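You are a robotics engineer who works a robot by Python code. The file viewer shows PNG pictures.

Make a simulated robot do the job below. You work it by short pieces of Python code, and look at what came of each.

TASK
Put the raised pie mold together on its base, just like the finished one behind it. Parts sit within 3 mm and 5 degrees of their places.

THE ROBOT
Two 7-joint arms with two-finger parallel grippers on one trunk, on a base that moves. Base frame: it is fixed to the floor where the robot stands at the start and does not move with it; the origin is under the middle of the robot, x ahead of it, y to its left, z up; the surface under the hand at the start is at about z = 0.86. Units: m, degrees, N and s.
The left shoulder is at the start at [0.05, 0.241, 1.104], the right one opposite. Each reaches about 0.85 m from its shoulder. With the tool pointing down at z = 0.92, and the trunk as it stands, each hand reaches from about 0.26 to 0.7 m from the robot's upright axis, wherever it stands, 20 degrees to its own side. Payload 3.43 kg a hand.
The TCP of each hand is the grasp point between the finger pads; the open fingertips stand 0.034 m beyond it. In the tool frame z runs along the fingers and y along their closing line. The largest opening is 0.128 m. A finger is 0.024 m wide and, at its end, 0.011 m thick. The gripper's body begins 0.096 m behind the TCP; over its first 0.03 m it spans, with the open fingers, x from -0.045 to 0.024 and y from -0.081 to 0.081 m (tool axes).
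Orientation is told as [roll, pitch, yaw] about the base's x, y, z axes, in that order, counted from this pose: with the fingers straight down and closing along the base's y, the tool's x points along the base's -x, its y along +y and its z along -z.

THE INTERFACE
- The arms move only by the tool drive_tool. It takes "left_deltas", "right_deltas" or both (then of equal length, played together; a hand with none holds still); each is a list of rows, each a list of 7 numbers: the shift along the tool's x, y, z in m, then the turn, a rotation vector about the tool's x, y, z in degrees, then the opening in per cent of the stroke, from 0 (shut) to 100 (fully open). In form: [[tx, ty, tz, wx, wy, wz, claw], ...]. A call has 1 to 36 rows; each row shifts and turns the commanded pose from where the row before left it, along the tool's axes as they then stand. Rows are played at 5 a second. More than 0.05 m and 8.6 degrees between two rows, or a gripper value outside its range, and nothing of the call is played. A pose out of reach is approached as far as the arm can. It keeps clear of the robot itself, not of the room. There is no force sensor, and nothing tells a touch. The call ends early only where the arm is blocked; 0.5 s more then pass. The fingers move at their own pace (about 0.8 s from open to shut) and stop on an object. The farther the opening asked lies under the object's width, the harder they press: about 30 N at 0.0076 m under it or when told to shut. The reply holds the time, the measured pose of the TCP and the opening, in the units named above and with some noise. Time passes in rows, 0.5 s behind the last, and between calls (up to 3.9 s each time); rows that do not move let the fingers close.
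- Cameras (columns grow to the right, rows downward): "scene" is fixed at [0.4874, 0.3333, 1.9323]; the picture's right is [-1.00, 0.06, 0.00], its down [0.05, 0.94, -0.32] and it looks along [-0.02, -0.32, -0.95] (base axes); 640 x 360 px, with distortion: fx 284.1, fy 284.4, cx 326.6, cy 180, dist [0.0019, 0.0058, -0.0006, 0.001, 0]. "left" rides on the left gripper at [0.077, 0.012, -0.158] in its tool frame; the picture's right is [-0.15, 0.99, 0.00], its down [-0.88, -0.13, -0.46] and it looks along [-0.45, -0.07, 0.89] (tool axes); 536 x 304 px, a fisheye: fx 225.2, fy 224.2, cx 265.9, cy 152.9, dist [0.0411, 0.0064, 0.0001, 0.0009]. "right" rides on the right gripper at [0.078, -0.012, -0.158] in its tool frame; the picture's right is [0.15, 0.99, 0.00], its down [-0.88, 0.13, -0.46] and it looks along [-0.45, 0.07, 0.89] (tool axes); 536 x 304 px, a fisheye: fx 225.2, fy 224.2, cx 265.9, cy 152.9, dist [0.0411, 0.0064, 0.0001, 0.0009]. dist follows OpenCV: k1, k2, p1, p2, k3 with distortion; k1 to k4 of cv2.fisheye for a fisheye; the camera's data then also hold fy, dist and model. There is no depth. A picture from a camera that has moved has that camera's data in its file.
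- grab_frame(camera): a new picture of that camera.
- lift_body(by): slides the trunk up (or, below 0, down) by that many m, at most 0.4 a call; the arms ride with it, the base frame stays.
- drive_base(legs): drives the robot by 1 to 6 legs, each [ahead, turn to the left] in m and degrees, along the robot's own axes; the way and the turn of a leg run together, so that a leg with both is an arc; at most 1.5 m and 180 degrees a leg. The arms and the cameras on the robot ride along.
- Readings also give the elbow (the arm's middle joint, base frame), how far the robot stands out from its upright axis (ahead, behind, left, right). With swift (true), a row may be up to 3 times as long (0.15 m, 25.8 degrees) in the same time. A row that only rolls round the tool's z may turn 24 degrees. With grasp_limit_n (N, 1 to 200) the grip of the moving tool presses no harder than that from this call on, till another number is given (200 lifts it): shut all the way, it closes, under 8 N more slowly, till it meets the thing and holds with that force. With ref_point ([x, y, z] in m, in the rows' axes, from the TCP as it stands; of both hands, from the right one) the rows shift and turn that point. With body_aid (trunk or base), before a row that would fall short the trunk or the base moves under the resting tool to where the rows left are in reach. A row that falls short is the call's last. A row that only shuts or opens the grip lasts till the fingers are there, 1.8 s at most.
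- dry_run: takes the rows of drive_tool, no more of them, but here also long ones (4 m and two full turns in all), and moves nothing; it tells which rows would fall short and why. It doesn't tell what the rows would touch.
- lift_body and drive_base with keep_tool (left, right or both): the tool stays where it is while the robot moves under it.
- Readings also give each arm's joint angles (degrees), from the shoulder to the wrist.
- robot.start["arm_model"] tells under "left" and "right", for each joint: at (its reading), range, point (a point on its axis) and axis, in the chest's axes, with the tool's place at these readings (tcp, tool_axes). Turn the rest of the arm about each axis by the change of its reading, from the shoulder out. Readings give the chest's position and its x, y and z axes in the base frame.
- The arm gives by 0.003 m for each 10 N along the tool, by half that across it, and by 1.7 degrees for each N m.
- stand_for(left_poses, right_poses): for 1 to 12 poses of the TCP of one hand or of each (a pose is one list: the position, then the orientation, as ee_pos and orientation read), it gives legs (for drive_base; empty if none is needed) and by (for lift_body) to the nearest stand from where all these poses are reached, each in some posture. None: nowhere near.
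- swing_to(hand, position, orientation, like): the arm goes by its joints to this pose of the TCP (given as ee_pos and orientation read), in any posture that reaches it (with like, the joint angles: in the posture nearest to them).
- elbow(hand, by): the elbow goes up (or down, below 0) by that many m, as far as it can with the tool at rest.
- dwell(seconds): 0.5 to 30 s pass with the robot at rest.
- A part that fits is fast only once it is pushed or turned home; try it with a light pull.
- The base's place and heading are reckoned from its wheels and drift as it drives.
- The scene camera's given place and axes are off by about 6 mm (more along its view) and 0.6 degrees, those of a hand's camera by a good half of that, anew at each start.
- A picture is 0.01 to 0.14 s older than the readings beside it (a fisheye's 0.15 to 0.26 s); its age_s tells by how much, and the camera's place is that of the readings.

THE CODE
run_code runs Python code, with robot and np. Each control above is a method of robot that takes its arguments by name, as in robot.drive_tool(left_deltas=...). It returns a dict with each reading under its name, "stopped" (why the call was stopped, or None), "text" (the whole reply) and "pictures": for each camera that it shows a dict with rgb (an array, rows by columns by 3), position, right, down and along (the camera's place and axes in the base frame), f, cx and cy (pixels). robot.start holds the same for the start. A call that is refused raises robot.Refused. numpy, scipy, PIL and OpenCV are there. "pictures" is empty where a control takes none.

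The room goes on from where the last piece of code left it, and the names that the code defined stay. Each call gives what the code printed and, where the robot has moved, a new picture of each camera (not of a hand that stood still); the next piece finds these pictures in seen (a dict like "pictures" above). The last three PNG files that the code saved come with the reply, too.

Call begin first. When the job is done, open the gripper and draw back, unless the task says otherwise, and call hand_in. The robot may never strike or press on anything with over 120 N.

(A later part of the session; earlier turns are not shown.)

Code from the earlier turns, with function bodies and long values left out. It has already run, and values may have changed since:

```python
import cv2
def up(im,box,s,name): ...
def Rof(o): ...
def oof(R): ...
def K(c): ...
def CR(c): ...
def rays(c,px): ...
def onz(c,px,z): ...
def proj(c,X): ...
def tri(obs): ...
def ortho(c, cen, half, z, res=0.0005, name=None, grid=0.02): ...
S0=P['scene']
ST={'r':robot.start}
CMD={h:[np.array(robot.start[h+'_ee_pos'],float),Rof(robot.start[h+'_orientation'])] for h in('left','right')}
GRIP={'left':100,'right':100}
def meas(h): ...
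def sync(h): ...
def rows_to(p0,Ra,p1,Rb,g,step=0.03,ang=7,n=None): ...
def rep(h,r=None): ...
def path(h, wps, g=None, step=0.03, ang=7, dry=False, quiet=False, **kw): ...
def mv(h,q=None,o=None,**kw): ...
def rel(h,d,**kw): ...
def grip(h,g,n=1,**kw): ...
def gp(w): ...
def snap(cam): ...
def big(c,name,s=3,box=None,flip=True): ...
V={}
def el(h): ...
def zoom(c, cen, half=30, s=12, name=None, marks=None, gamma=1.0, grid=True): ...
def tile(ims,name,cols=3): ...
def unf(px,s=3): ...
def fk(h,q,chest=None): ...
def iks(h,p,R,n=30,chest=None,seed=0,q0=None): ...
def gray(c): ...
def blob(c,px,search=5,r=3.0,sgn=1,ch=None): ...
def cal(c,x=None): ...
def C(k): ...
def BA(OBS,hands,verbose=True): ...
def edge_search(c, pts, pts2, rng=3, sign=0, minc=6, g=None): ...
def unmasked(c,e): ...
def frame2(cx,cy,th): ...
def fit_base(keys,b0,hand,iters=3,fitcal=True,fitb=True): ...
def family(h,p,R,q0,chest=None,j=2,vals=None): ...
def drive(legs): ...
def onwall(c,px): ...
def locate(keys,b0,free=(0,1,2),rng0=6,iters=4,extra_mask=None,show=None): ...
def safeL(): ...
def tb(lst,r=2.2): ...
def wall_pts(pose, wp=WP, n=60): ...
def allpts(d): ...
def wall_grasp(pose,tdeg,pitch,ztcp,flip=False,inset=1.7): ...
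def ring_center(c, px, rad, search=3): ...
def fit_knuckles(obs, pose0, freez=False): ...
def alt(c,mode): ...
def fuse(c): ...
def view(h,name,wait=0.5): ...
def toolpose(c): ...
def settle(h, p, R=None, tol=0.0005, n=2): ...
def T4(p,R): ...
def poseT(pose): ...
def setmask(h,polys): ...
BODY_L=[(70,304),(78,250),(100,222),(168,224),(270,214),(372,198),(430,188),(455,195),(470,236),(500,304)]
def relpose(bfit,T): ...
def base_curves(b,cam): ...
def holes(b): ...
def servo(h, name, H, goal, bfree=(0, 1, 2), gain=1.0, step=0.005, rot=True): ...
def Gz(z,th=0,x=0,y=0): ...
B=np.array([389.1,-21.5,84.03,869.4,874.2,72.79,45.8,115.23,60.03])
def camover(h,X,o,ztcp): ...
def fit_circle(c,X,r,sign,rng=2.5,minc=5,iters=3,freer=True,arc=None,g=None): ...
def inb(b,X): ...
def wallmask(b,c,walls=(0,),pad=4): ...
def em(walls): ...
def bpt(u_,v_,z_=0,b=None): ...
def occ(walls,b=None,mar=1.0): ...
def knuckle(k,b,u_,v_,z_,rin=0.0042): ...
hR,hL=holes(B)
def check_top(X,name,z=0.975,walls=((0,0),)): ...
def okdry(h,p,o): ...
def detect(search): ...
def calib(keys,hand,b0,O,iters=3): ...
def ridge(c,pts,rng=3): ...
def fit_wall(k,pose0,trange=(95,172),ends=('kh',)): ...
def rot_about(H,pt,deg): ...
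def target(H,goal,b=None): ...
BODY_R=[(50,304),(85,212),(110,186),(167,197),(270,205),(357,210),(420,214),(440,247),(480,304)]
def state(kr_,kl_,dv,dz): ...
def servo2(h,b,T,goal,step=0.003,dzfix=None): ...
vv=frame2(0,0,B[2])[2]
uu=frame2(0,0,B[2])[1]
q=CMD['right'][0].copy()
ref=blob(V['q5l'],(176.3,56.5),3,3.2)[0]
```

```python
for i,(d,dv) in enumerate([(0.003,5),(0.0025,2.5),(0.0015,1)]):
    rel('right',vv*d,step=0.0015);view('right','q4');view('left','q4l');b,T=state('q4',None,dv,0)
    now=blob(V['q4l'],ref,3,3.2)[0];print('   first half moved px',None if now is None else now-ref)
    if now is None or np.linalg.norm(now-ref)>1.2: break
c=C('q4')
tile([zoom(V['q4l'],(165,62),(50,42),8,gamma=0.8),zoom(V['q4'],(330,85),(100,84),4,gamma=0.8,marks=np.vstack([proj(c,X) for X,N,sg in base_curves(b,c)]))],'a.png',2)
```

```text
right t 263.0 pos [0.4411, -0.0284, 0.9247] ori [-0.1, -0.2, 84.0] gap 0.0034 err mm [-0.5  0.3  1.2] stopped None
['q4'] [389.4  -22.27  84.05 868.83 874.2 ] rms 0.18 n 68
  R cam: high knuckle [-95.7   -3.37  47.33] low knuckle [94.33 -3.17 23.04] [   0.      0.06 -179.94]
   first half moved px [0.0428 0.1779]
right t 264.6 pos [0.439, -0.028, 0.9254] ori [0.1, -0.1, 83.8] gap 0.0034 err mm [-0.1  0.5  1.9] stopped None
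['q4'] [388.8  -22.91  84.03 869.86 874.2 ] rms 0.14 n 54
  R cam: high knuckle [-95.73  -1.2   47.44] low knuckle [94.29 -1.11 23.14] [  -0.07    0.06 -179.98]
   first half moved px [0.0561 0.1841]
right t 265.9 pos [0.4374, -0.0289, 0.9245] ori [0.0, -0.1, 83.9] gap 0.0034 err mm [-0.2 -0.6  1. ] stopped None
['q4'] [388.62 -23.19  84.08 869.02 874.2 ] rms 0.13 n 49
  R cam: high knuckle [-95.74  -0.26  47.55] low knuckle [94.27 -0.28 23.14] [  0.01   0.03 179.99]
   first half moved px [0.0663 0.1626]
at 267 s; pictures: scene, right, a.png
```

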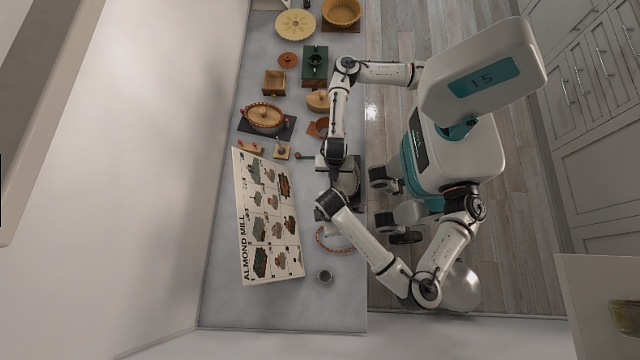

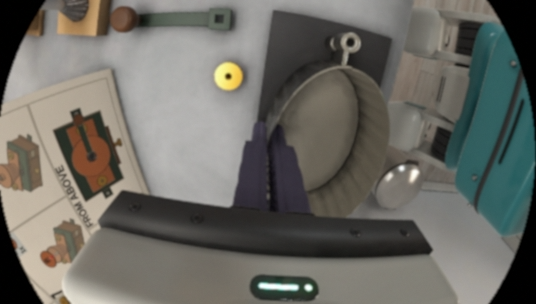

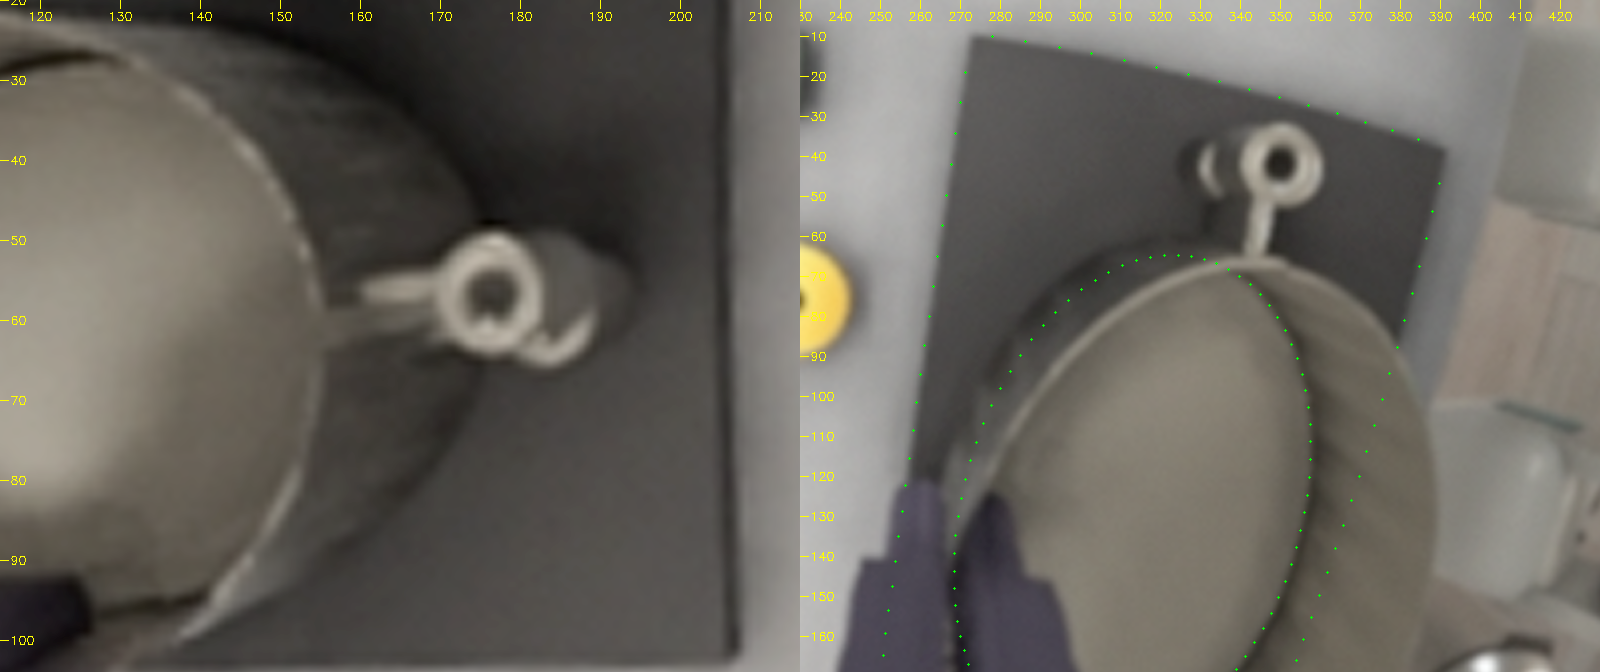

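```python
rel('right',uu*0.0008+[0,0,0.0006]);view('right','q4');b,T=state('q4',None,0,0)
grip('right',gp(0.012));grip('right',gp(0.026))
rel('right',[0,0,0.03],step=0.008,quiet=True);rel('right',[0,0,0.05],quiet=True)
mv('right',camover('right',hR+vv*-0.0,[0,0,84],1.0),[0,0,84]);view('right','q6');view('left','q6l')
tile([zoom(V['q6l'],(165,62),(50,42),8,gamma=0.8),zoom(V['q6'],proj(C('q6'),bpt(-95,0,48))[0],(50,42),8,gamma=0.8)],'a.png',2)
```

```text
right t 267.3 pos [0.437, -0.0278, 0.9237] ori [0.0, 0.0, 83.9] gap 0.0034 err mm [-0.7 -0.3 -0.4] stopped None
['q4'] [389.77 -23.22  84.   868.8  874.2 ] rms 0.13 n 67
  R cam: high knuckle [-94.78   0.75  48.  ] low knuckle [95.23  0.91 23.58] [  -0.07    0.02 -179.96]
right t 268.6 pos [0.4373, -0.0277, 0.9241] ori [0.0, -0.1, 83.9] gap 0.0116 err mm [-0.4 -0.2  0. ] stopped None
right t 269.4 pos [0.4373, -0.0277, 0.9241] ori [0.0, -0.1, 83.9] gap 0.0254 err mm [-0.4 -0.2  0. ] stopped None
right t 272.7 pos [0.3743, -0.0361, 1.0007] ori [-0.2, -0.2, 83.8] gap 0.0254 err mm [-0.  -2.1  0.7] stopped None
at 274 s; pictures: scene, right, a.png
```

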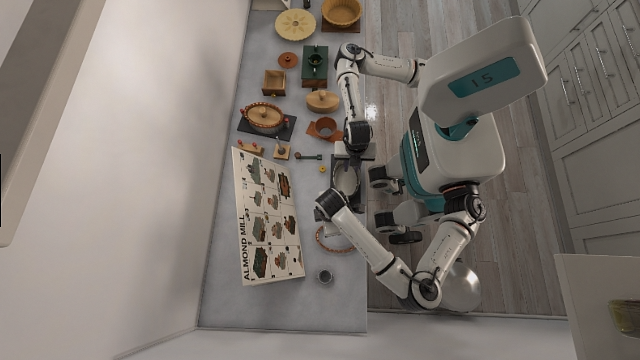

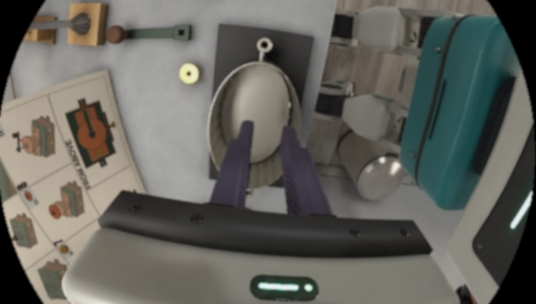

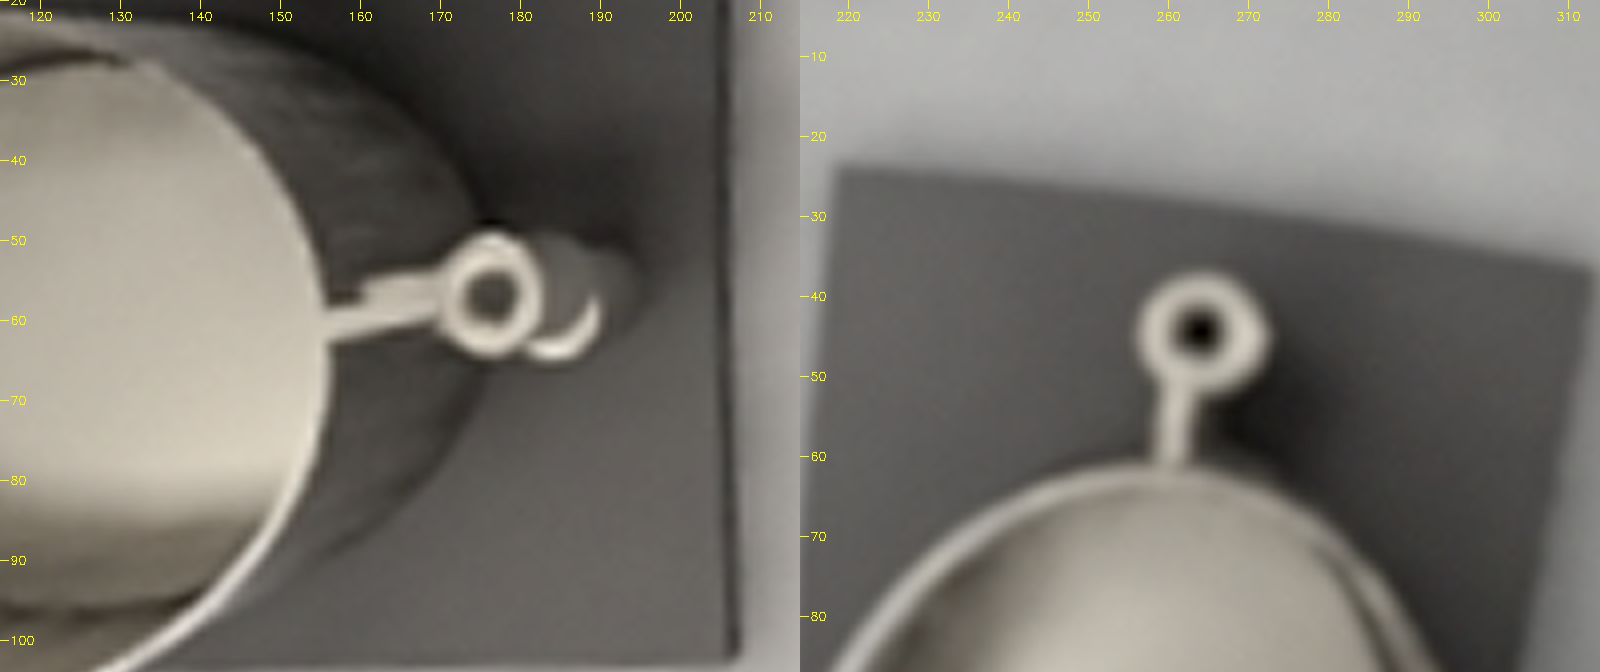

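```python
setmask('right',[BODY_R,[(234,116),(305,116),(340,215),(200,210)]])
W2=[(0,0),(180,0)]
b=locate(['q6'],B,(0,1,2,3),extra_mask=occ(W2,mar=2),rng0=3);knuckle('q6',b,-95,0.5,48.5)
mv('right',[0.42,-0.30,1.06],[0,0,40]);el('right')
setmask('left',[BODY_L,[(236,115),(284,115),(312,215),(208,225)]])
mv('left',[0.42,0.08,1.02],[0,0,84],quiet=True)
def top(X,name,yaw,z=0.985):
    mv('left',camover('left',X,[0,0,yaw],z),[0,0,yaw],quiet=True);view('left',name)
    return locate([name],B,(0,1,2,3),extra_mask=occ(W2,mar=2),rng0=3)
b=top(hR,'k6',84);knuckle('k6',b,-95,0.5,48.5)
b=top(bpt(-140,0),'k7',84);knuckle('k7',b,-95,0.5,48.5)
b=top(hL,'k8',175);knuckle('k8',b,95,3.5,48.5);el('left')
tile([zoom(V[k],proj(C(k),bpt(u_,0,40))[0],25,12,gamma=0.7) for k,u_ in(('k6',-95),('k7',-95),('k8',95))],'a.png',3)
```

```text
['q6'] [388.81 -23.17  84.49 866.2  874.2 ] rms 0.38 n 56
   outer [-94.13   0.38  48.5 ] 46 inner [-94.45   0.03  48.5 ] 3.3 48
right t 276.1 pos [0.4222, -0.2998, 1.0606] ori [-0.1, 0.1, 40.3] gap 0.0254 err mm [2.2 0.2 0.6] stopped None
  elbow [0.2603, -0.533, 1.1988] q [118.1, 51.0, -88.9, 105.1, 113.9, -107.0, 18.2] out [0.502, 0.28, 0.513, 0.531] chest [0.0164, -0.0652, 1.1004]
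['k6'] [389.29 -21.62  84.09 869.78 874.2 ] rms 0.23 n 68
   outer [-94.12   0.27  48.5 ] 47 inner [-94.1   -0.16  48.5 ] 4.0 48
['k7'] [389.23 -22.28  84.24 869.47 874.2 ] rms 0.15 n 39
   outer [-93.31   0.4   48.5 ] 47 inner [-93.72  -0.03  48.5 ] 3.8 48
['k8'] [388.94 -22.22  83.99 868.36 874.2 ] rms 0.21 n 77
   outer [95.74  4.52 48.5 ] 41 inner [95.71  4.05 48.5 ] 3.9 48
  elbow [0.2157, 0.3578, 1.306] q [145.5, 38.3, -123.5, 129.0, -52.8, 71.6, 65.8] out [0.462, 0.28, 0.49, 0.531] chest [0.0168, -0.065, 1.1023]
at 285 s; pictures: scene, right, left, a.png
```

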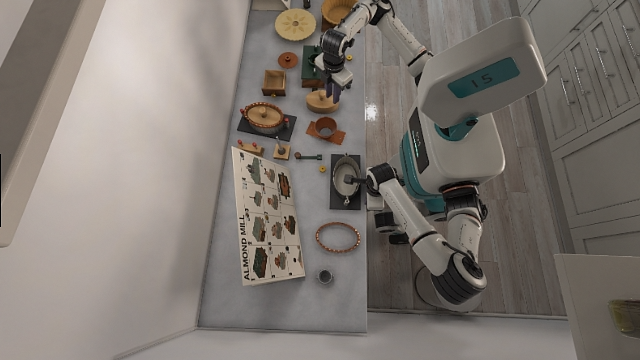

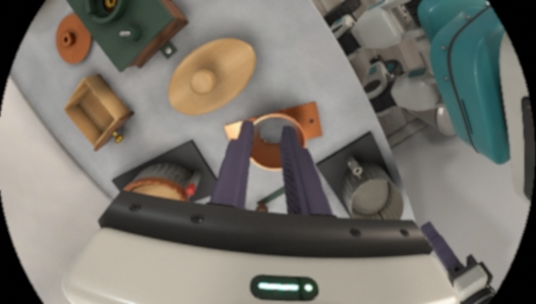

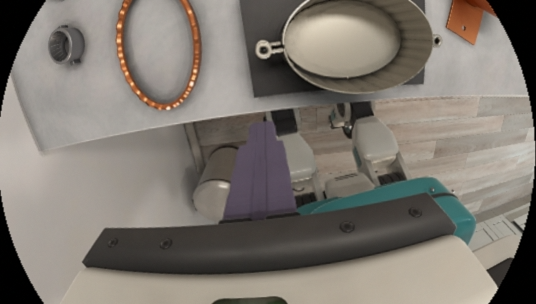

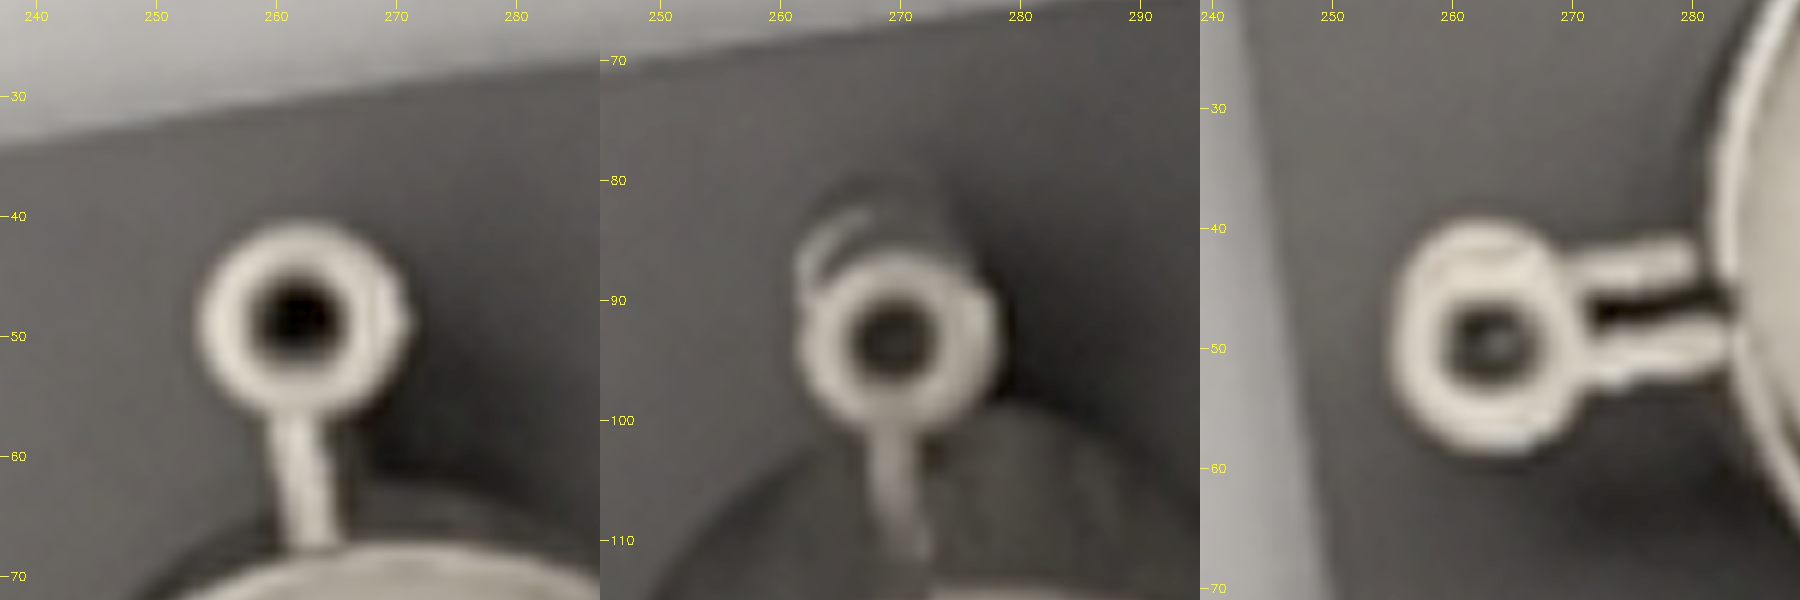

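```python
grip('left',gp(0.036))
pp=bpt(98,0.3,44);Rp=Rof([0,0,B[2]])
mv('left',pp+[0,0,0.075],Rp);el('left')
mv('left',pp+[0,0,0.03],step=0.015,quiet=True);mv('left',pp,step=0.008);c=view('left','pn0')
def in_tool(k,X): p,R=toolpose(V[k]);return np.round(R.T@(np.array(X)-p)*1e3,2)
def kn_tool(k,u_,v_,z_=48.5):
    c=C(k);X=bpt(u_,v_,z_);Xo,ro,n=fit_circle(c,X,0.0076,-1,3,freer=False);Xi,ri,n2=fit_circle(c,Xo,0.0041,1,2)
    print('knuckle in tool',in_tool(k,Xo),n,in_tool(k,Xi),n2,'base',inb(B,Xo));return (in_tool(k,Xo)+in_tool(k,Xi))/2
kn_tool('pn0',95.7,4.3)
zoom(V['pn0'],(262,135),(50,45),10,'a.png',gamma=0.7);
```

```text
left t 286.2 pos [0.3253, 0.09, 0.9843] ori [-0.2, 0.0, 174.8] gap 0.0357 err mm [ 0.  -0.9 -0.7] stopped None
left t 289.2 pos [0.3977, 0.0747, 0.9872] ori [0.0, -0.1, 83.8] gap 0.0357 err mm [-1.2 -0.5 -0.8] stopped None
  elbow [0.2768, 0.3481, 1.2494] q [126.2, 36.8, -109.0, 113.5, -62.2, 83.1, -26.6] out [0.462, 0.28, 0.478, 0.531] chest [0.0173, -0.0649, 1.1029]
left t 291.4 pos [0.3986, 0.0739, 0.9132] ori [0.1, -0.1, 84.0] gap 0.0357 err mm [-0.3 -1.3  0.2] stopped None
knuckle in tool [ 1.66  3.11 -4.82] 26 [ 0.73  2.89 -4.82] 48 base [95.38  4.02 48.5 ]
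at 292 s; pictures: scene, left, a.png
```

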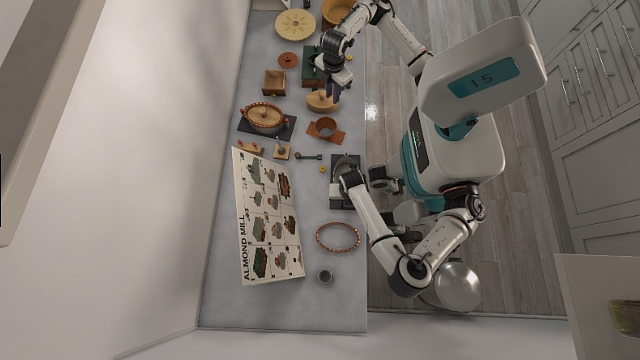

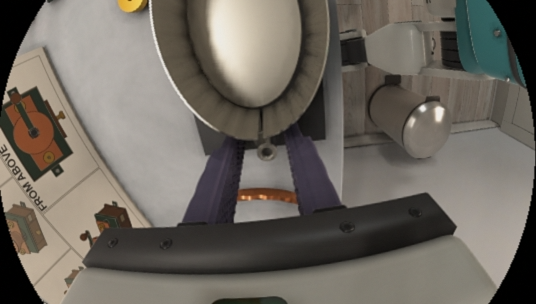

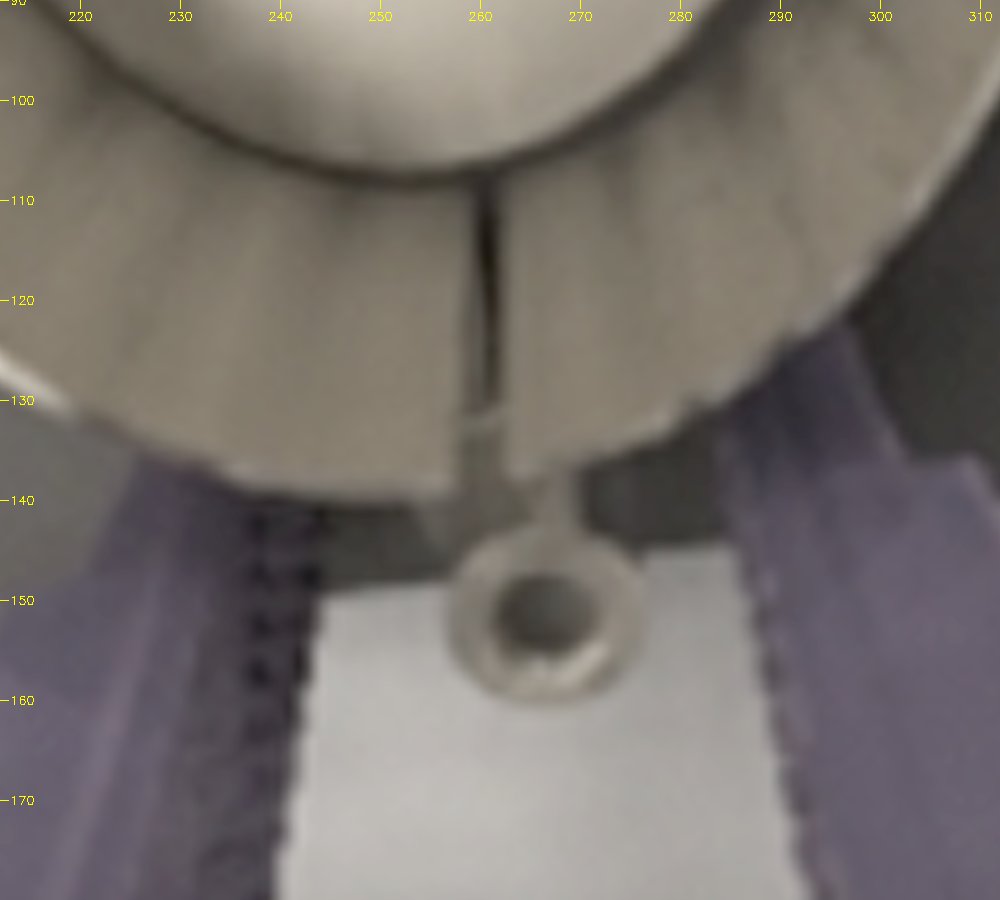

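```python
def finger_centre(k,rows,x0,x1):
    c=C(k);p,R=toolpose(V[k]);g=cv2.GaussianBlur(gray(c),(0,0),0.6);out=[]
    for r_ in rows:
        d=np.gradient(g[r_]);ys=[]
        for (a,b_),sg in((x0,1),(x1,-1)):
            j=a+np.argmax(sg*d[a:b_]);w=np.clip(sg*d[j-2:j+3],0,None);xs=(np.arange(j-2,j+3)*w).sum()/w.sum()
            ray=R.T@rays(c,[(xs,r_)])[0];o=R.T@(c['position']-p);q=o+ray*(-0.012-o[0])/ray[0];ys.append(q[1]*1e3)
        out.append((np.mean(ys),ys[1]-ys[0],q[2]*1e3))
    return np.array(out)
fc=finger_centre('pn0',range(152,186,4),(232,250),(282,300));print(np.round(fc,1));y0=fc[:,0].mean()
for i in range(3):
    e=kn_tool('pn0',95.7,4.3)[1]-y0-4.1;print('err',e)
    if abs(e)<0.35: break
    rel('left',vv*e/1e3,quiet=True);view('left','pn0')
```

```text
[[ -0.2  37.1  14.9]
 [ -0.2  37.2   7.7]
 [ -0.2  37.6   1. ]
 [ -0.2  37.2  -5.3]
 [ -0.1  37.  -11.2]
 [ -0.   37.3 -16.8]
 [ -0.3  37.1 -22. ]
 [  0.1  37.1 -27.1]
 [ -0.2  37.  -31.7]]
knuckle in tool [ 1.66  3.11 -4.82] 26 [ 0.73  2.89 -4.82] 48 base [95.38  4.02 48.5 ]
err -0.9643648358205215
knuckle in tool [ 2.06  4.08 -5.2 ] 29 [ 1.22  4.16 -5.2 ] 48 base [95.29  4.09 48.5 ]
err 0.1556351641794782
at 293 s; pictures: scene
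```

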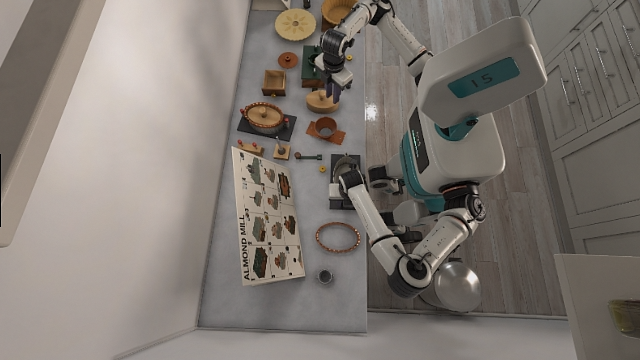

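```python
r=robot.drive_tool(left_deltas=[[0,0,0,0,0,0,gp(w)] for w in(.032,.028,.0245,.021)]);ST['r']=r;GRIP['left']=gp(.021);rep('left');view('left','pn1');kn_tool('pn1',95.5,2.8)
grip('left',gp(0.018));view('left','pn2');kn_tool('pn2',95.5,1.5)
grip('left',gp(0.0149));view('left','pn3');kn_tool('pn3',95.5,0.3)
tile([zoom(V[k],(262,135),(30,45),9,gamma=0.7) for k in('pn1','pn2','pn3')],'a.png',3)
```

```text
left t 294.1 pos [0.3985, 0.0741, 0.9125] ori [0.0, -0.1, 84.0] gap 0.0212 err mm [-1.3 -1.  -0.5] stopped None
knuckle in tool [ 0.92  3.31 -5.2 ] 34 [ 1.29  3.62 -5.2 ] 47 base [96.48  3.37 48.5 ]
left t 295.6 pos [0.3985, 0.0741, 0.9125] ori [0.0, -0.1, 84.0] gap 0.0181 err mm [-1.3 -1.  -0.5] stopped None
knuckle in tool [ 1.2   1.64 -5.2 ] 27 [ 1.    1.95 -5.2 ] 39 base [96.2   1.65 48.5 ]
left t 296.7 pos [0.3985, 0.0741, 0.9125] ori [0.0, -0.1, 84.0] gap 0.0149 err mm [-1.3 -1.  -0.5] stopped None
knuckle in tool [ 1.22  0.35 -5.2 ] 28 [ 0.61 -0.16 -5.2 ] 27 base [96.18  0.41 48.5 ]
at 297 s; pictures: scene, left, a.png
```

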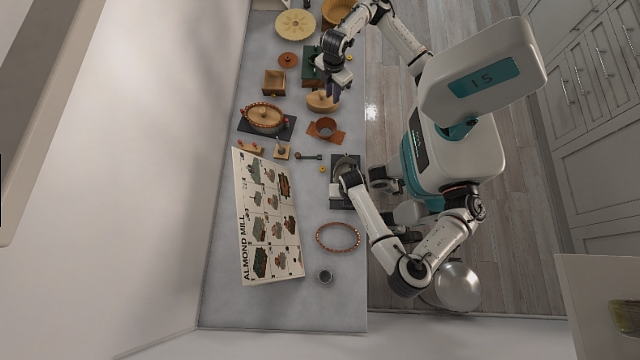

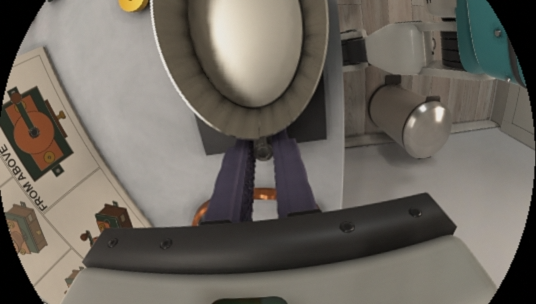

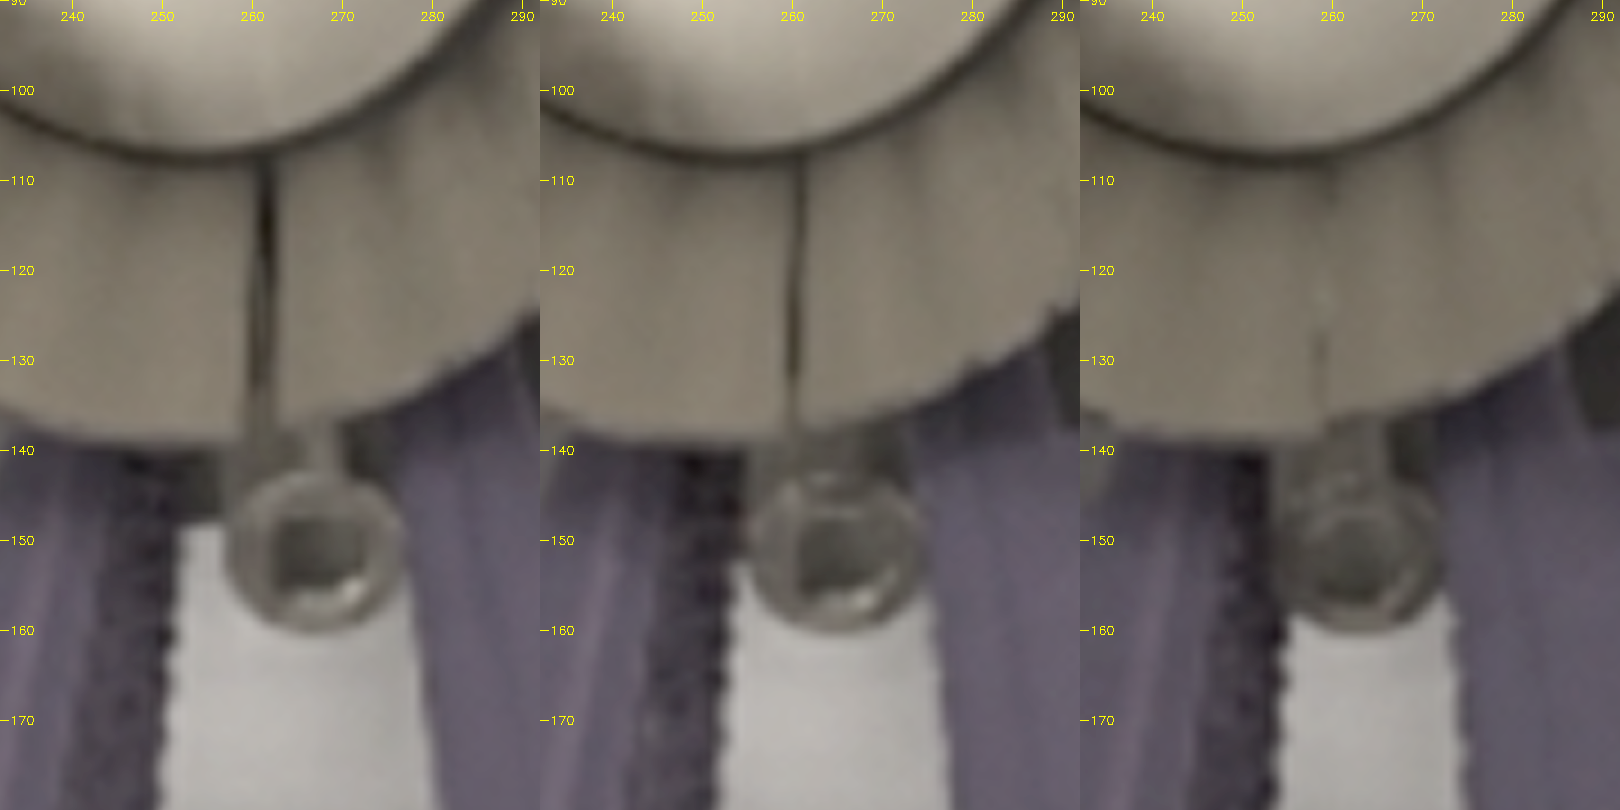

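```python
grip('left',gp(0.03));rel('left',[0,0,0.03],step=0.01,quiet=True);rel('left',[0,0,0.05],quiet=True);grip('left',0)
b=top(hR,'k6',84);knuckle('k6',b,-95,0.5,48.5)
b=top(bpt(-140,0),'k7',84)
b=top(hL,'k8',175);knuckle('k8',b,95,0.5,48.5);el('left')
b=top(bpt(130,0),'k9',175);el('left')
tile([zoom(V[k],proj(C(k),bpt(u_,0,40))[0],22,14,gamma=0.6) for k,u_ in(('k6',-95),('k7',-95),('k8',95),('k9',95))],'a.png',2)
```

```text
left t 297.9 pos [0.3985, 0.0741, 0.9125] ori [0.0, -0.1, 84.0] gap 0.0297 err mm [-1.3 -1.  -0.5] stopped None
left t 300.4 pos [0.3982, 0.0729, 0.9927] ori [0.0, -0.1, 83.9] gap 0.0001 err mm [-1.6 -2.2 -0.3] stopped None
['k6'] [390.34 -22.05  83.99 869.66 874.2 ] rms 0.13 n 66
   outer [-94.05   0.49  48.5 ] 46 inner [-94.05   0.23  48.5 ] 4.1 48
['k7'] [389.68 -23.05  84.02 869.32 874.2 ] rms 0.1 n 40
['k8'] [389.24 -23.14  84.13 868.43 874.2 ] rms 0.24 n 62
   outer [95.35  0.98 48.5 ] 48 inner [95.37  0.25 48.5 ] 4.0 48
  elbow [0.2133, 0.3566, 1.3065] q [146.2, 38.2, -124.0, 129.1, -52.5, 71.0, 65.5] out [0.462, 0.28, 0.49, 0.531] chest [0.0174, -0.0662, 1.1028]
['k9'] [389.2  -20.49  83.97 868.39 874.2 ] rms 0.23 n 24
  elbow [0.1994, 0.3901, 1.2805] q [144.7, 46.7, -123.8, 130.4, -56.6, 76.5, 62.9] out [0.462, 0.28, 0.525, 0.531] chest [0.0166, -0.0645, 1.1023]
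at 308 s; pictures: scene, left, a.png
```

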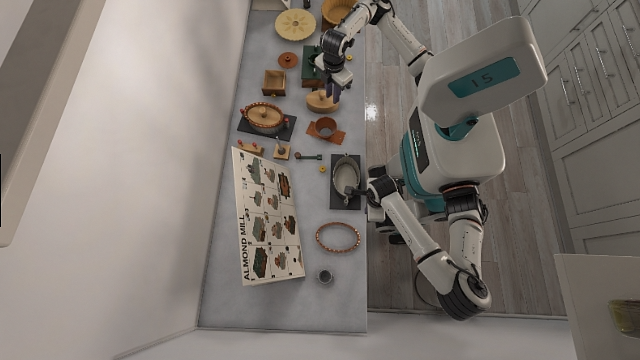

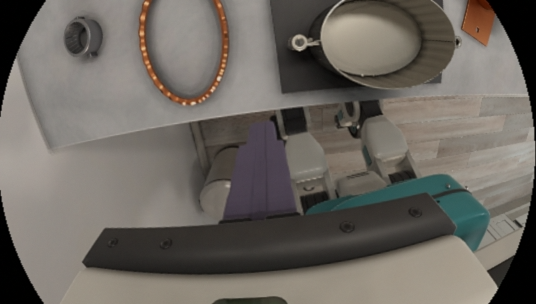

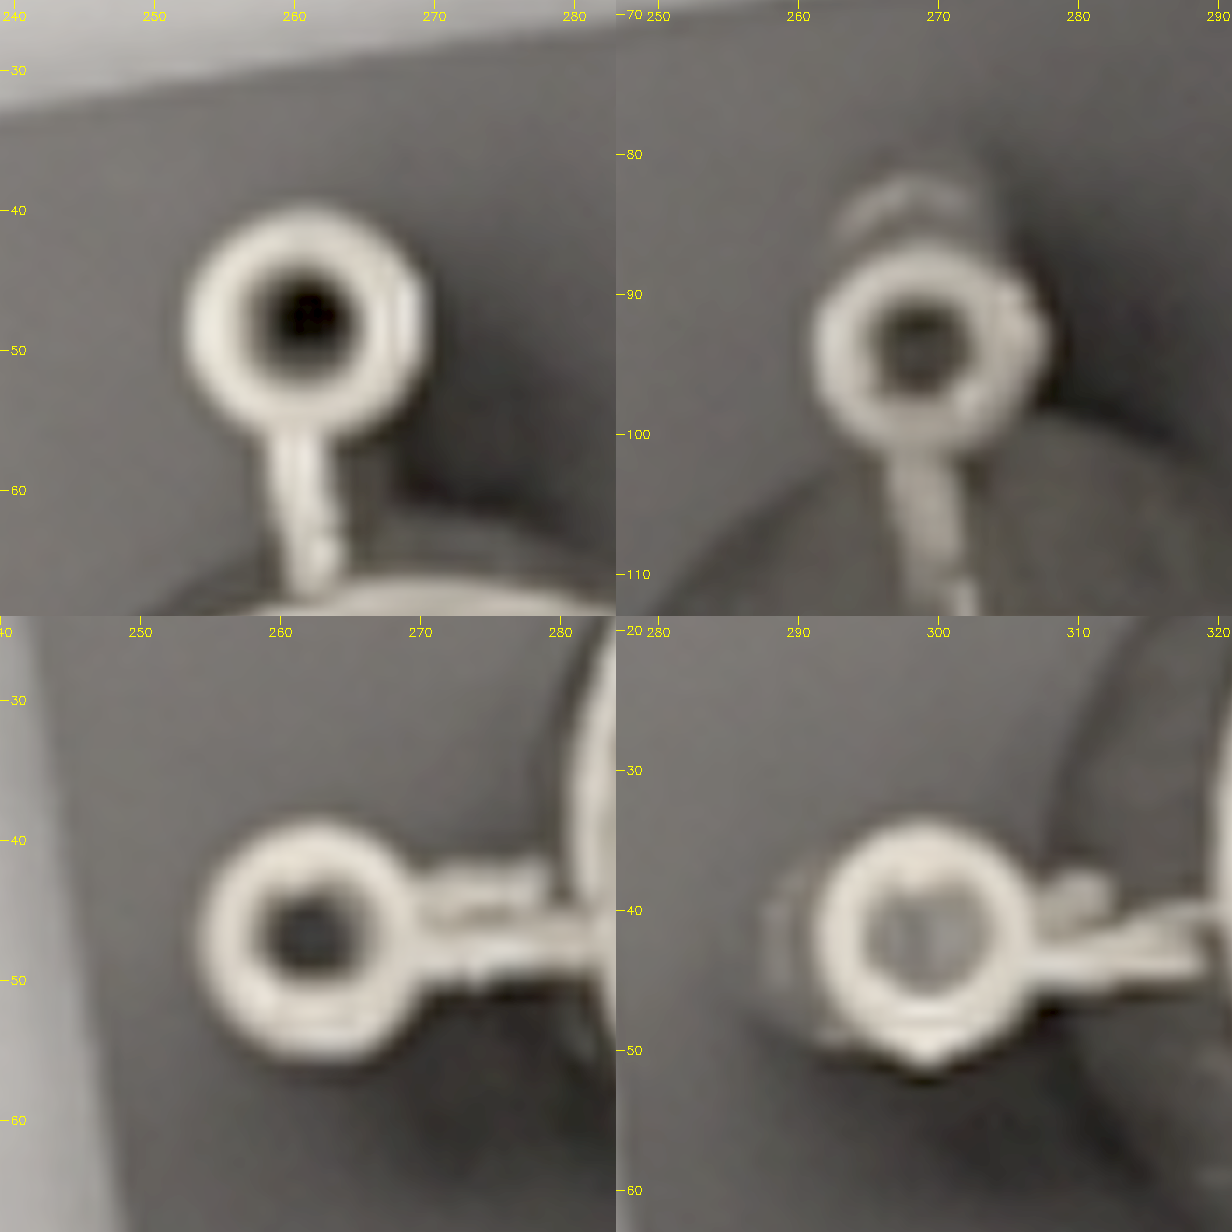

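```python
mv('left',[0.42,0.12,1.08],[0,0,120],quiet=True);mv('left',[0.47,0.22,1.10],[0,0,60]);el('left')
grip('right',gp(0.04))
for i,(p,o) in enumerate([([0.55,-0.26,1.08],[0,-25,20]),([0.64,-0.24,1.07],[0,-30,25]),([0.70,-0.30,1.06],[0,-35,45])]):
    if not okdry('right',p,o): continue
    mv('right',p,o);el('right');view('right','pv%d'%i)
tile([zoom(V[k],proj(C(k),[0.73,-0.17,0.93])[0],(80,70),5) for k in('pv0','pv1','pv2','m2')],'a.png',2)
```

```text
left t 312.6 pos [0.4711, 0.2174, 1.0998] ori [0.1, -0.2, 59.6] gap 0.0001 err mm [ 1.1 -2.6 -0.2] stopped None
  elbow [0.241, 0.3883, 1.2444] q [129.6, 46.4, -104.3, 86.9, -63.8, 106.4, -80.1] out [0.524, 0.28, 0.52, 0.531] chest [0.0178, -0.0647, 1.1027]
right t 313.3 pos [0.4199, -0.2987, 1.0597] ori [-0.1, 0.2, 40.5] gap 0.0395 err mm [-0.1  1.3 -0.3] stopped None
right t 314.8 pos [0.5501, -0.2602, 1.0801] ori [-0.1, -24.8, 20.2] gap 0.0395 err mm [ 0.1 -0.2  0.1] stopped None
  elbow [0.2805, -0.5167, 1.1994] q [115.1, 46.5, -88.3, 97.3, 96.4, -86.4, 32.9] out [0.565, 0.28, 0.521, 0.515] chest [0.0178, -0.0645, 1.1026]
right t 316.6 pos [0.64, -0.2392, 1.0707] ori [-0.1, -29.9, 25.1] gap 0.0395 err mm [0.  0.8 0.7] stopped None
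  elbow [0.3139, -0.478, 1.1866] q [109.1, 37.6, -88.1, 79.6, 92.9, -77.6, 19.2] out [0.658, 0.28, 0.521, 0.478] chest [0.0175, -0.0661, 1.1049]
right t 318.2 pos [0.7006, -0.299, 1.06] ori [-0.1, -35.1, 45.5] gap 0.0395 err mm [0.6 1.  0. ] stopped None
  elbow [0.3265, -0.4673, 1.1596] q [101.4, 35.6, -80.4, 53.5, 103.1, -76.8, -25.9] out [0.723, 0.28, 0.521, 0.467] chest [0.0175, -0.0661, 1.1049]
at 319 s; pictures: scene, right, left, a.png
```

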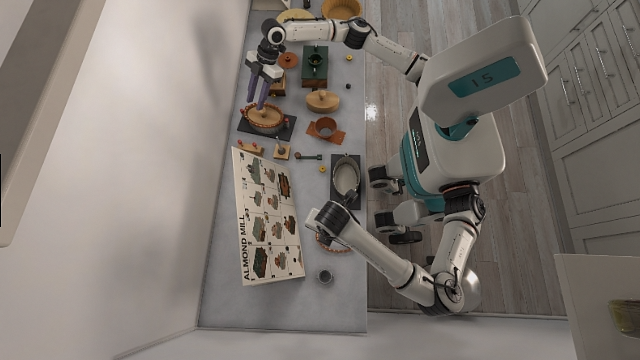

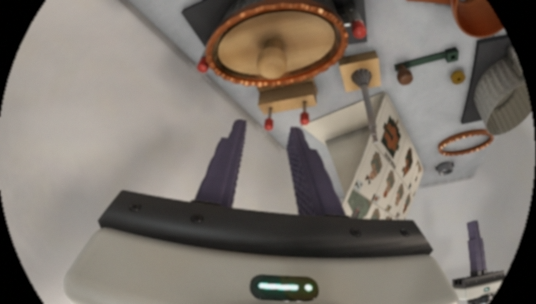

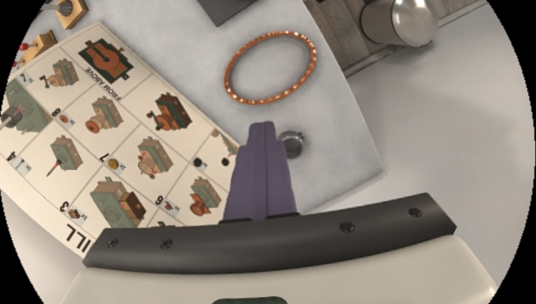

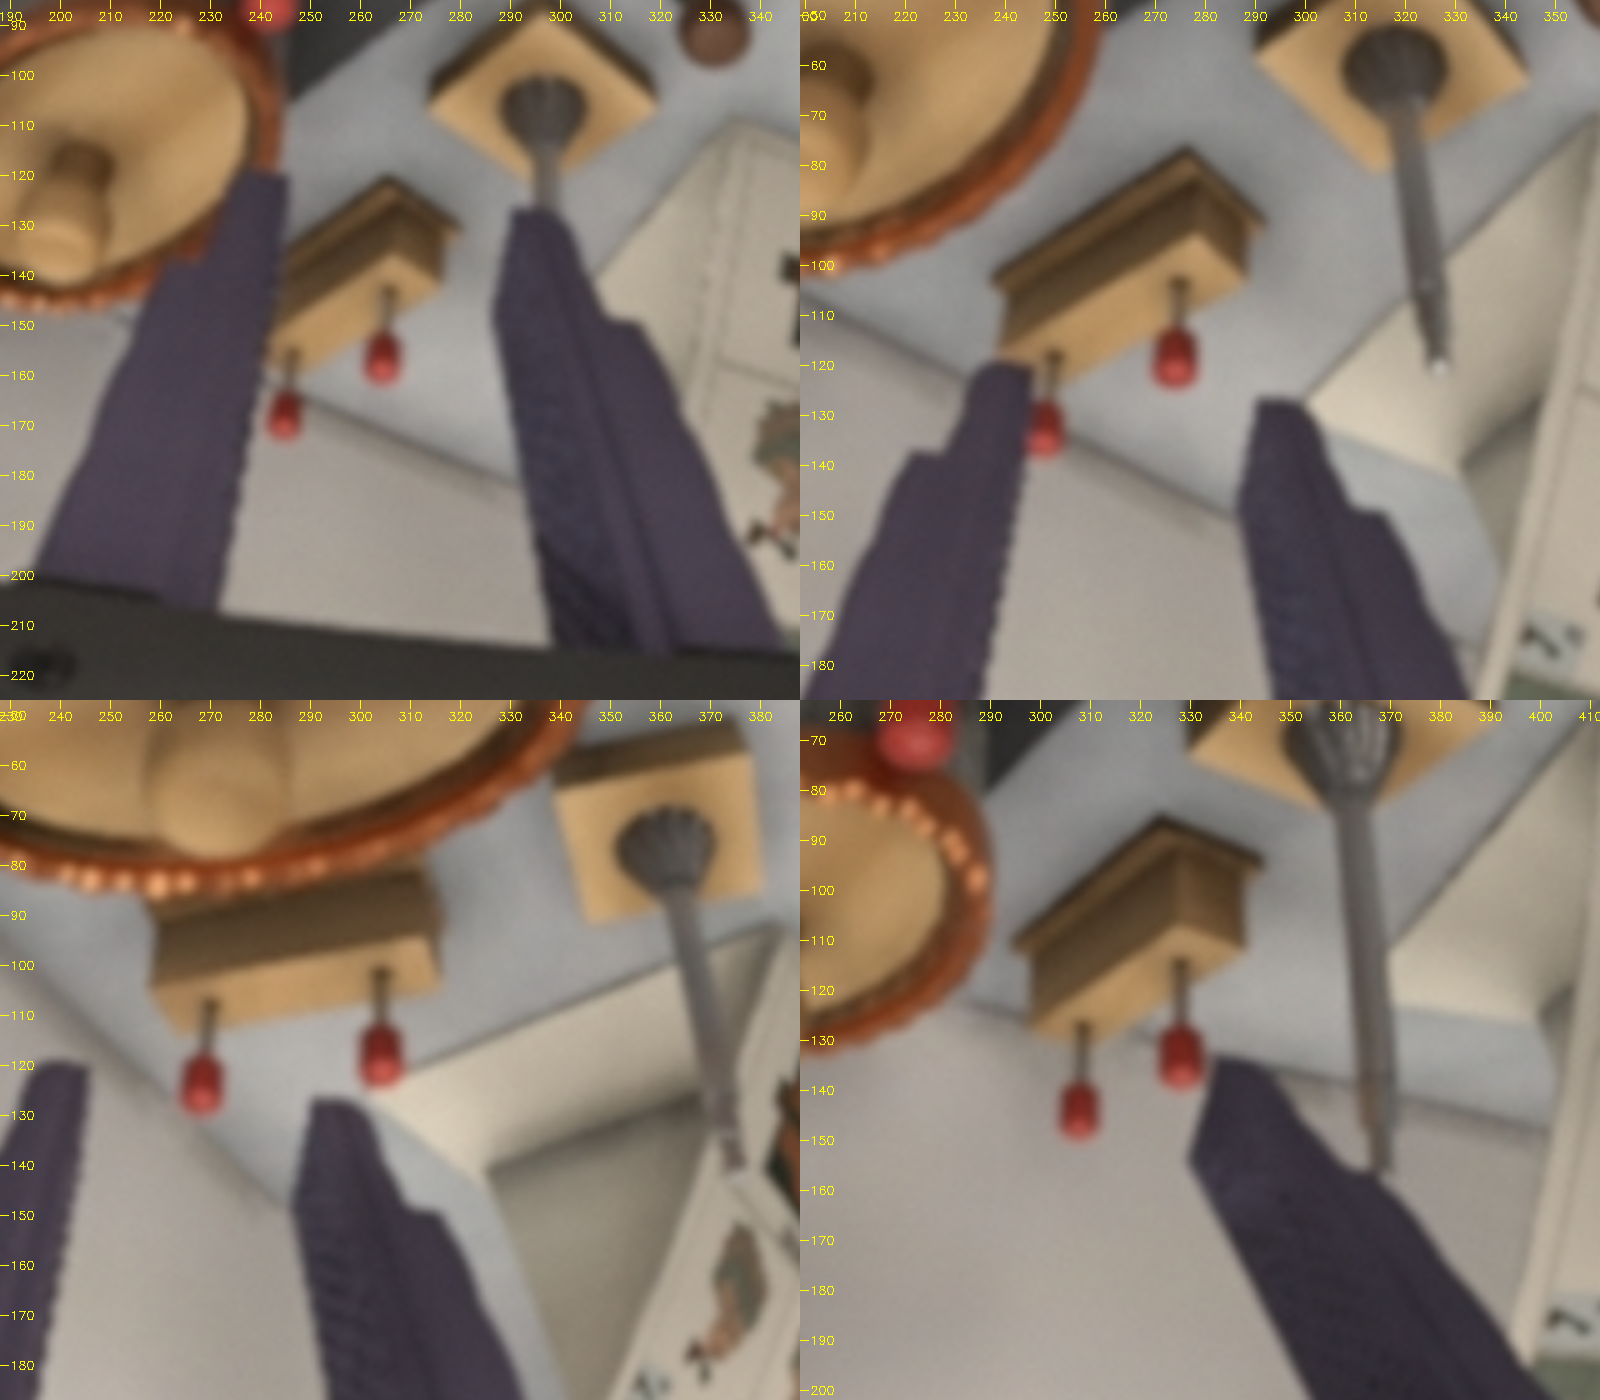

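```python
def redc(c,px,r=11):
    im=c['rgb'].astype(np.float32);w=(im[...,0]-im[...,1])/(im[...,0]+im[...,1]+10)
    x,y=int(round(px[0])),int(round(px[1]));sub=w[y-r:y+r+1,x-r:x+r+1];m=np.clip((sub-0.55*sub.max())/(0.15*sub.max())+0.5,0,1)
    yy,xx=np.mgrid[y-r:y+r+1,x-r:x+r+1];return np.array([(m*xx).sum(),(m*yy).sum()])/m.sum()
A=tri([(C(k),redc(V[k],p)) for k,p in[('pv0',(264.5,157)),('pv1',(274,119)),('pv2',(304,118)),('m2',(328,134))]]);print('A',A)
Bp=tri([(C(k),redc(V[k],p)) for k,p in[('pv0',(245,168)),('pv1',(248,133)),('pv2',(268.5,124)),('m2',(308,144))]]);print('B',Bp)
print('A foot',tri([(C(k),p) for k,p in[('pv0',(265.7,142.7)),('pv1',(275,103.3)),('pv2',(304.3,101.2)),('m2',(328,114.5))]]))
print('B foot',tri([(C(k),p) for k,p in[('pv0',(246.6,155.5)),('pv1',(249.8,118)),('pv2',(270,107.5)),('m2',(308.6,127))]]))
print('shaft top',tri([(C('pv1'),(327,120.5)),(C('pv2'),(375.8,142.3)),(C('m2'),(368,156))]))
print('shaft base',tri([(C('pv1'),(318,61)),(C('pv2'),(361,77)),(C('pv0'),(296.5,107))]))
print('sign TR',tri([(S0,(232,146.5)),(C('m1'),unf((400,150)))]), onz(S0,(232,146.5),1.119))
print('sign BR',tri([(C('pv2'),(384,92)),(C('m1'),unf((438,720)))]))
print('model near pin',tri([(C(k),redc(V[k],p,14)) for k,p in[('m1',(276,54)),('m2',(275,66)),('m3',(350,110)),('pv2',(360,31))]]))
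print('model knob',tri([(C('pv0'),(200,135)),(C('pv2'),(271,68)),(C('m1'),unf((877,530)))]))
c=C('pv1');d=rays(c,[(240,136),(310,128)]);print(onz(C('pv1'),[(210,113),(280,149)],0.859))
PA=A[0];PB=Bp[0]
```

```text
A (array([ 0.7351, -0.1751,  0.9329]), [array([ 0.2, -0.2]), array([ 0.4, -0.3]), array([-0.5, -0.3]), array([-0. ,  0.8])])
B (array([ 0.7933, -0.1911,  0.9329]), [array([ 0. , -0.1]), array([-0. , -0.5]), array([-0.3, -0.3]), array([0.4, 0.7])])
A foot (array([ 0.7339, -0.1758,  0.8991]), [array([-0., -0.]), array([ 0.4, -0.4]), array([-0.4,  0.1]), array([-0.1,  0.4])])
B foot (array([ 0.7929, -0.1915,  0.8989]), [array([ 0.1, -0.5]), array([ 0.2, -0.2]), array([-0.4,  0.2]), array([0.1, 0.6])])
shaft top (array([ 0.6356, -0.165 ,  0.9993]), [array([ 0.9, -0.8]), array([-0.8, -0.8]), array([0.2, 1.6])])
shaft base (array([ 0.6354, -0.1669,  0.8827]), [array([ 0.3, -0.2]), array([-0.1, -0.3]), array([-0.1,  0.3])])
sign TR (array([ 0.7558, -0.0654,  1.1234]), [array([1.7, 1.7]), array([-3.7,  3.3])]) [[ 0.7629 -0.0737  1.119 ]]
sign BR (array([ 0.6116, -0.0899,  0.8603]), [array([ 0.1, -0.3]), array([0.1, 0.4])])
model near pin (array([ 0.6065, -0.2812,  0.93  ]), [array([ 0.4, -2.6]), array([0.1, 0.3]), array([-1.7,  2.1]), array([-0.7, -1.2])])
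model knob (array([ 0.6973, -0.3069,  0.9689]), [array([-0.6,  0.1]), array([-0.1,  0.4]), array([ 0.5, -0.5])])
[[ 0.8715 -0.2503  0.859 ]
 [ 0.8916 -0.0566  0.859 ]]
at 319 s; pictures: none, as the robot has not moved
```

```python
SHAFT=np.array([0.6356,-0.165,1.0])
def pin_pose(head,psi,tilt,s=0.024):
    R=Rof([0,-tilt,psi]);return np.array(head)-s*R[:,2],R
def clearance(p,R,X):
    q=R.T@(np.array(X)-p);out=[]
    for lo_,hi_ in(([-.06,-.085,-.20],[.026,.085,-.094]),([0.02,-.045,-.21],[.11,.035,-.125])):
        out.append(np.linalg.norm(np.maximum(np.maximum(np.array(lo_)-q,q-np.array(hi_)),0)))
    return np.round(np.array(out)*1e3)
for nm,hd,psi,tl in(('A',PA,45,30),('A',PA,55,30),('B',PB,35,40)):
    p,R=pin_pose(hd,psi,tl);print(nm,p,'shaft',clearance(p,R,SHAFT),'knob',clearance(p,R,[0.6973,-0.3069,0.97]),'sign',clearance(p,R,[0.70,-0.08,1.02]));okdry('right',p,R)
p,R=pin_pose(PA,52,30)
grip('right',gp(0.032))
if okdry('right',p+[0,0,0.05],R): mv('right',p+[0,0,0.07],R,step=0.02,quiet=True);mv('right',p+[0,0,0.03],R,step=0.01);el('right')
c=view('right','pa0');zoom(c,(268,115),(60,60),8,'a.png',marks=proj(C('pa0'),[PA,PB]));print(redc(c,proj(C('pa0'),PA)[0],14),proj(C('pa0'),PA))
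```

```text
A [ 0.7266 -0.1836  0.9537] shaft [28. 73.] knob [65. 61.] sign [ 67. 149.]
A [ 0.7282 -0.185   0.9537] shaft [36. 85.] knob [71. 52.] sign [ 79. 160.]
B [ 0.7806 -0.2     0.9513] shaft [32. 81.] knob [61. 27.] sign [ 74. 148.]
right t 319.2 pos [0.699, -0.2998, 1.0607] ori [-0.3, -35.1, 45.3] gap 0.0317 err mm [-1.   0.2  0.7] stopped None
right t 322.3 pos [0.7262, -0.1832, 0.9855] ori [-0.1, -30.0, 52.2] gap 0.0317 err mm [-1.5  1.4  1.8] stopped None
  elbow [0.3743, -0.3647, 1.1382] q [96.7, 15.2, -83.2, 36.0, 102.1, -74.4, -31.4] out [0.746, 0.28, 0.52, 0.364] chest [0.017, -0.0644, 1.0986]
[266.5112 113.0408] [[266.6416 113.2568]]
at 323 s; pictures: scene, right, a.png
```

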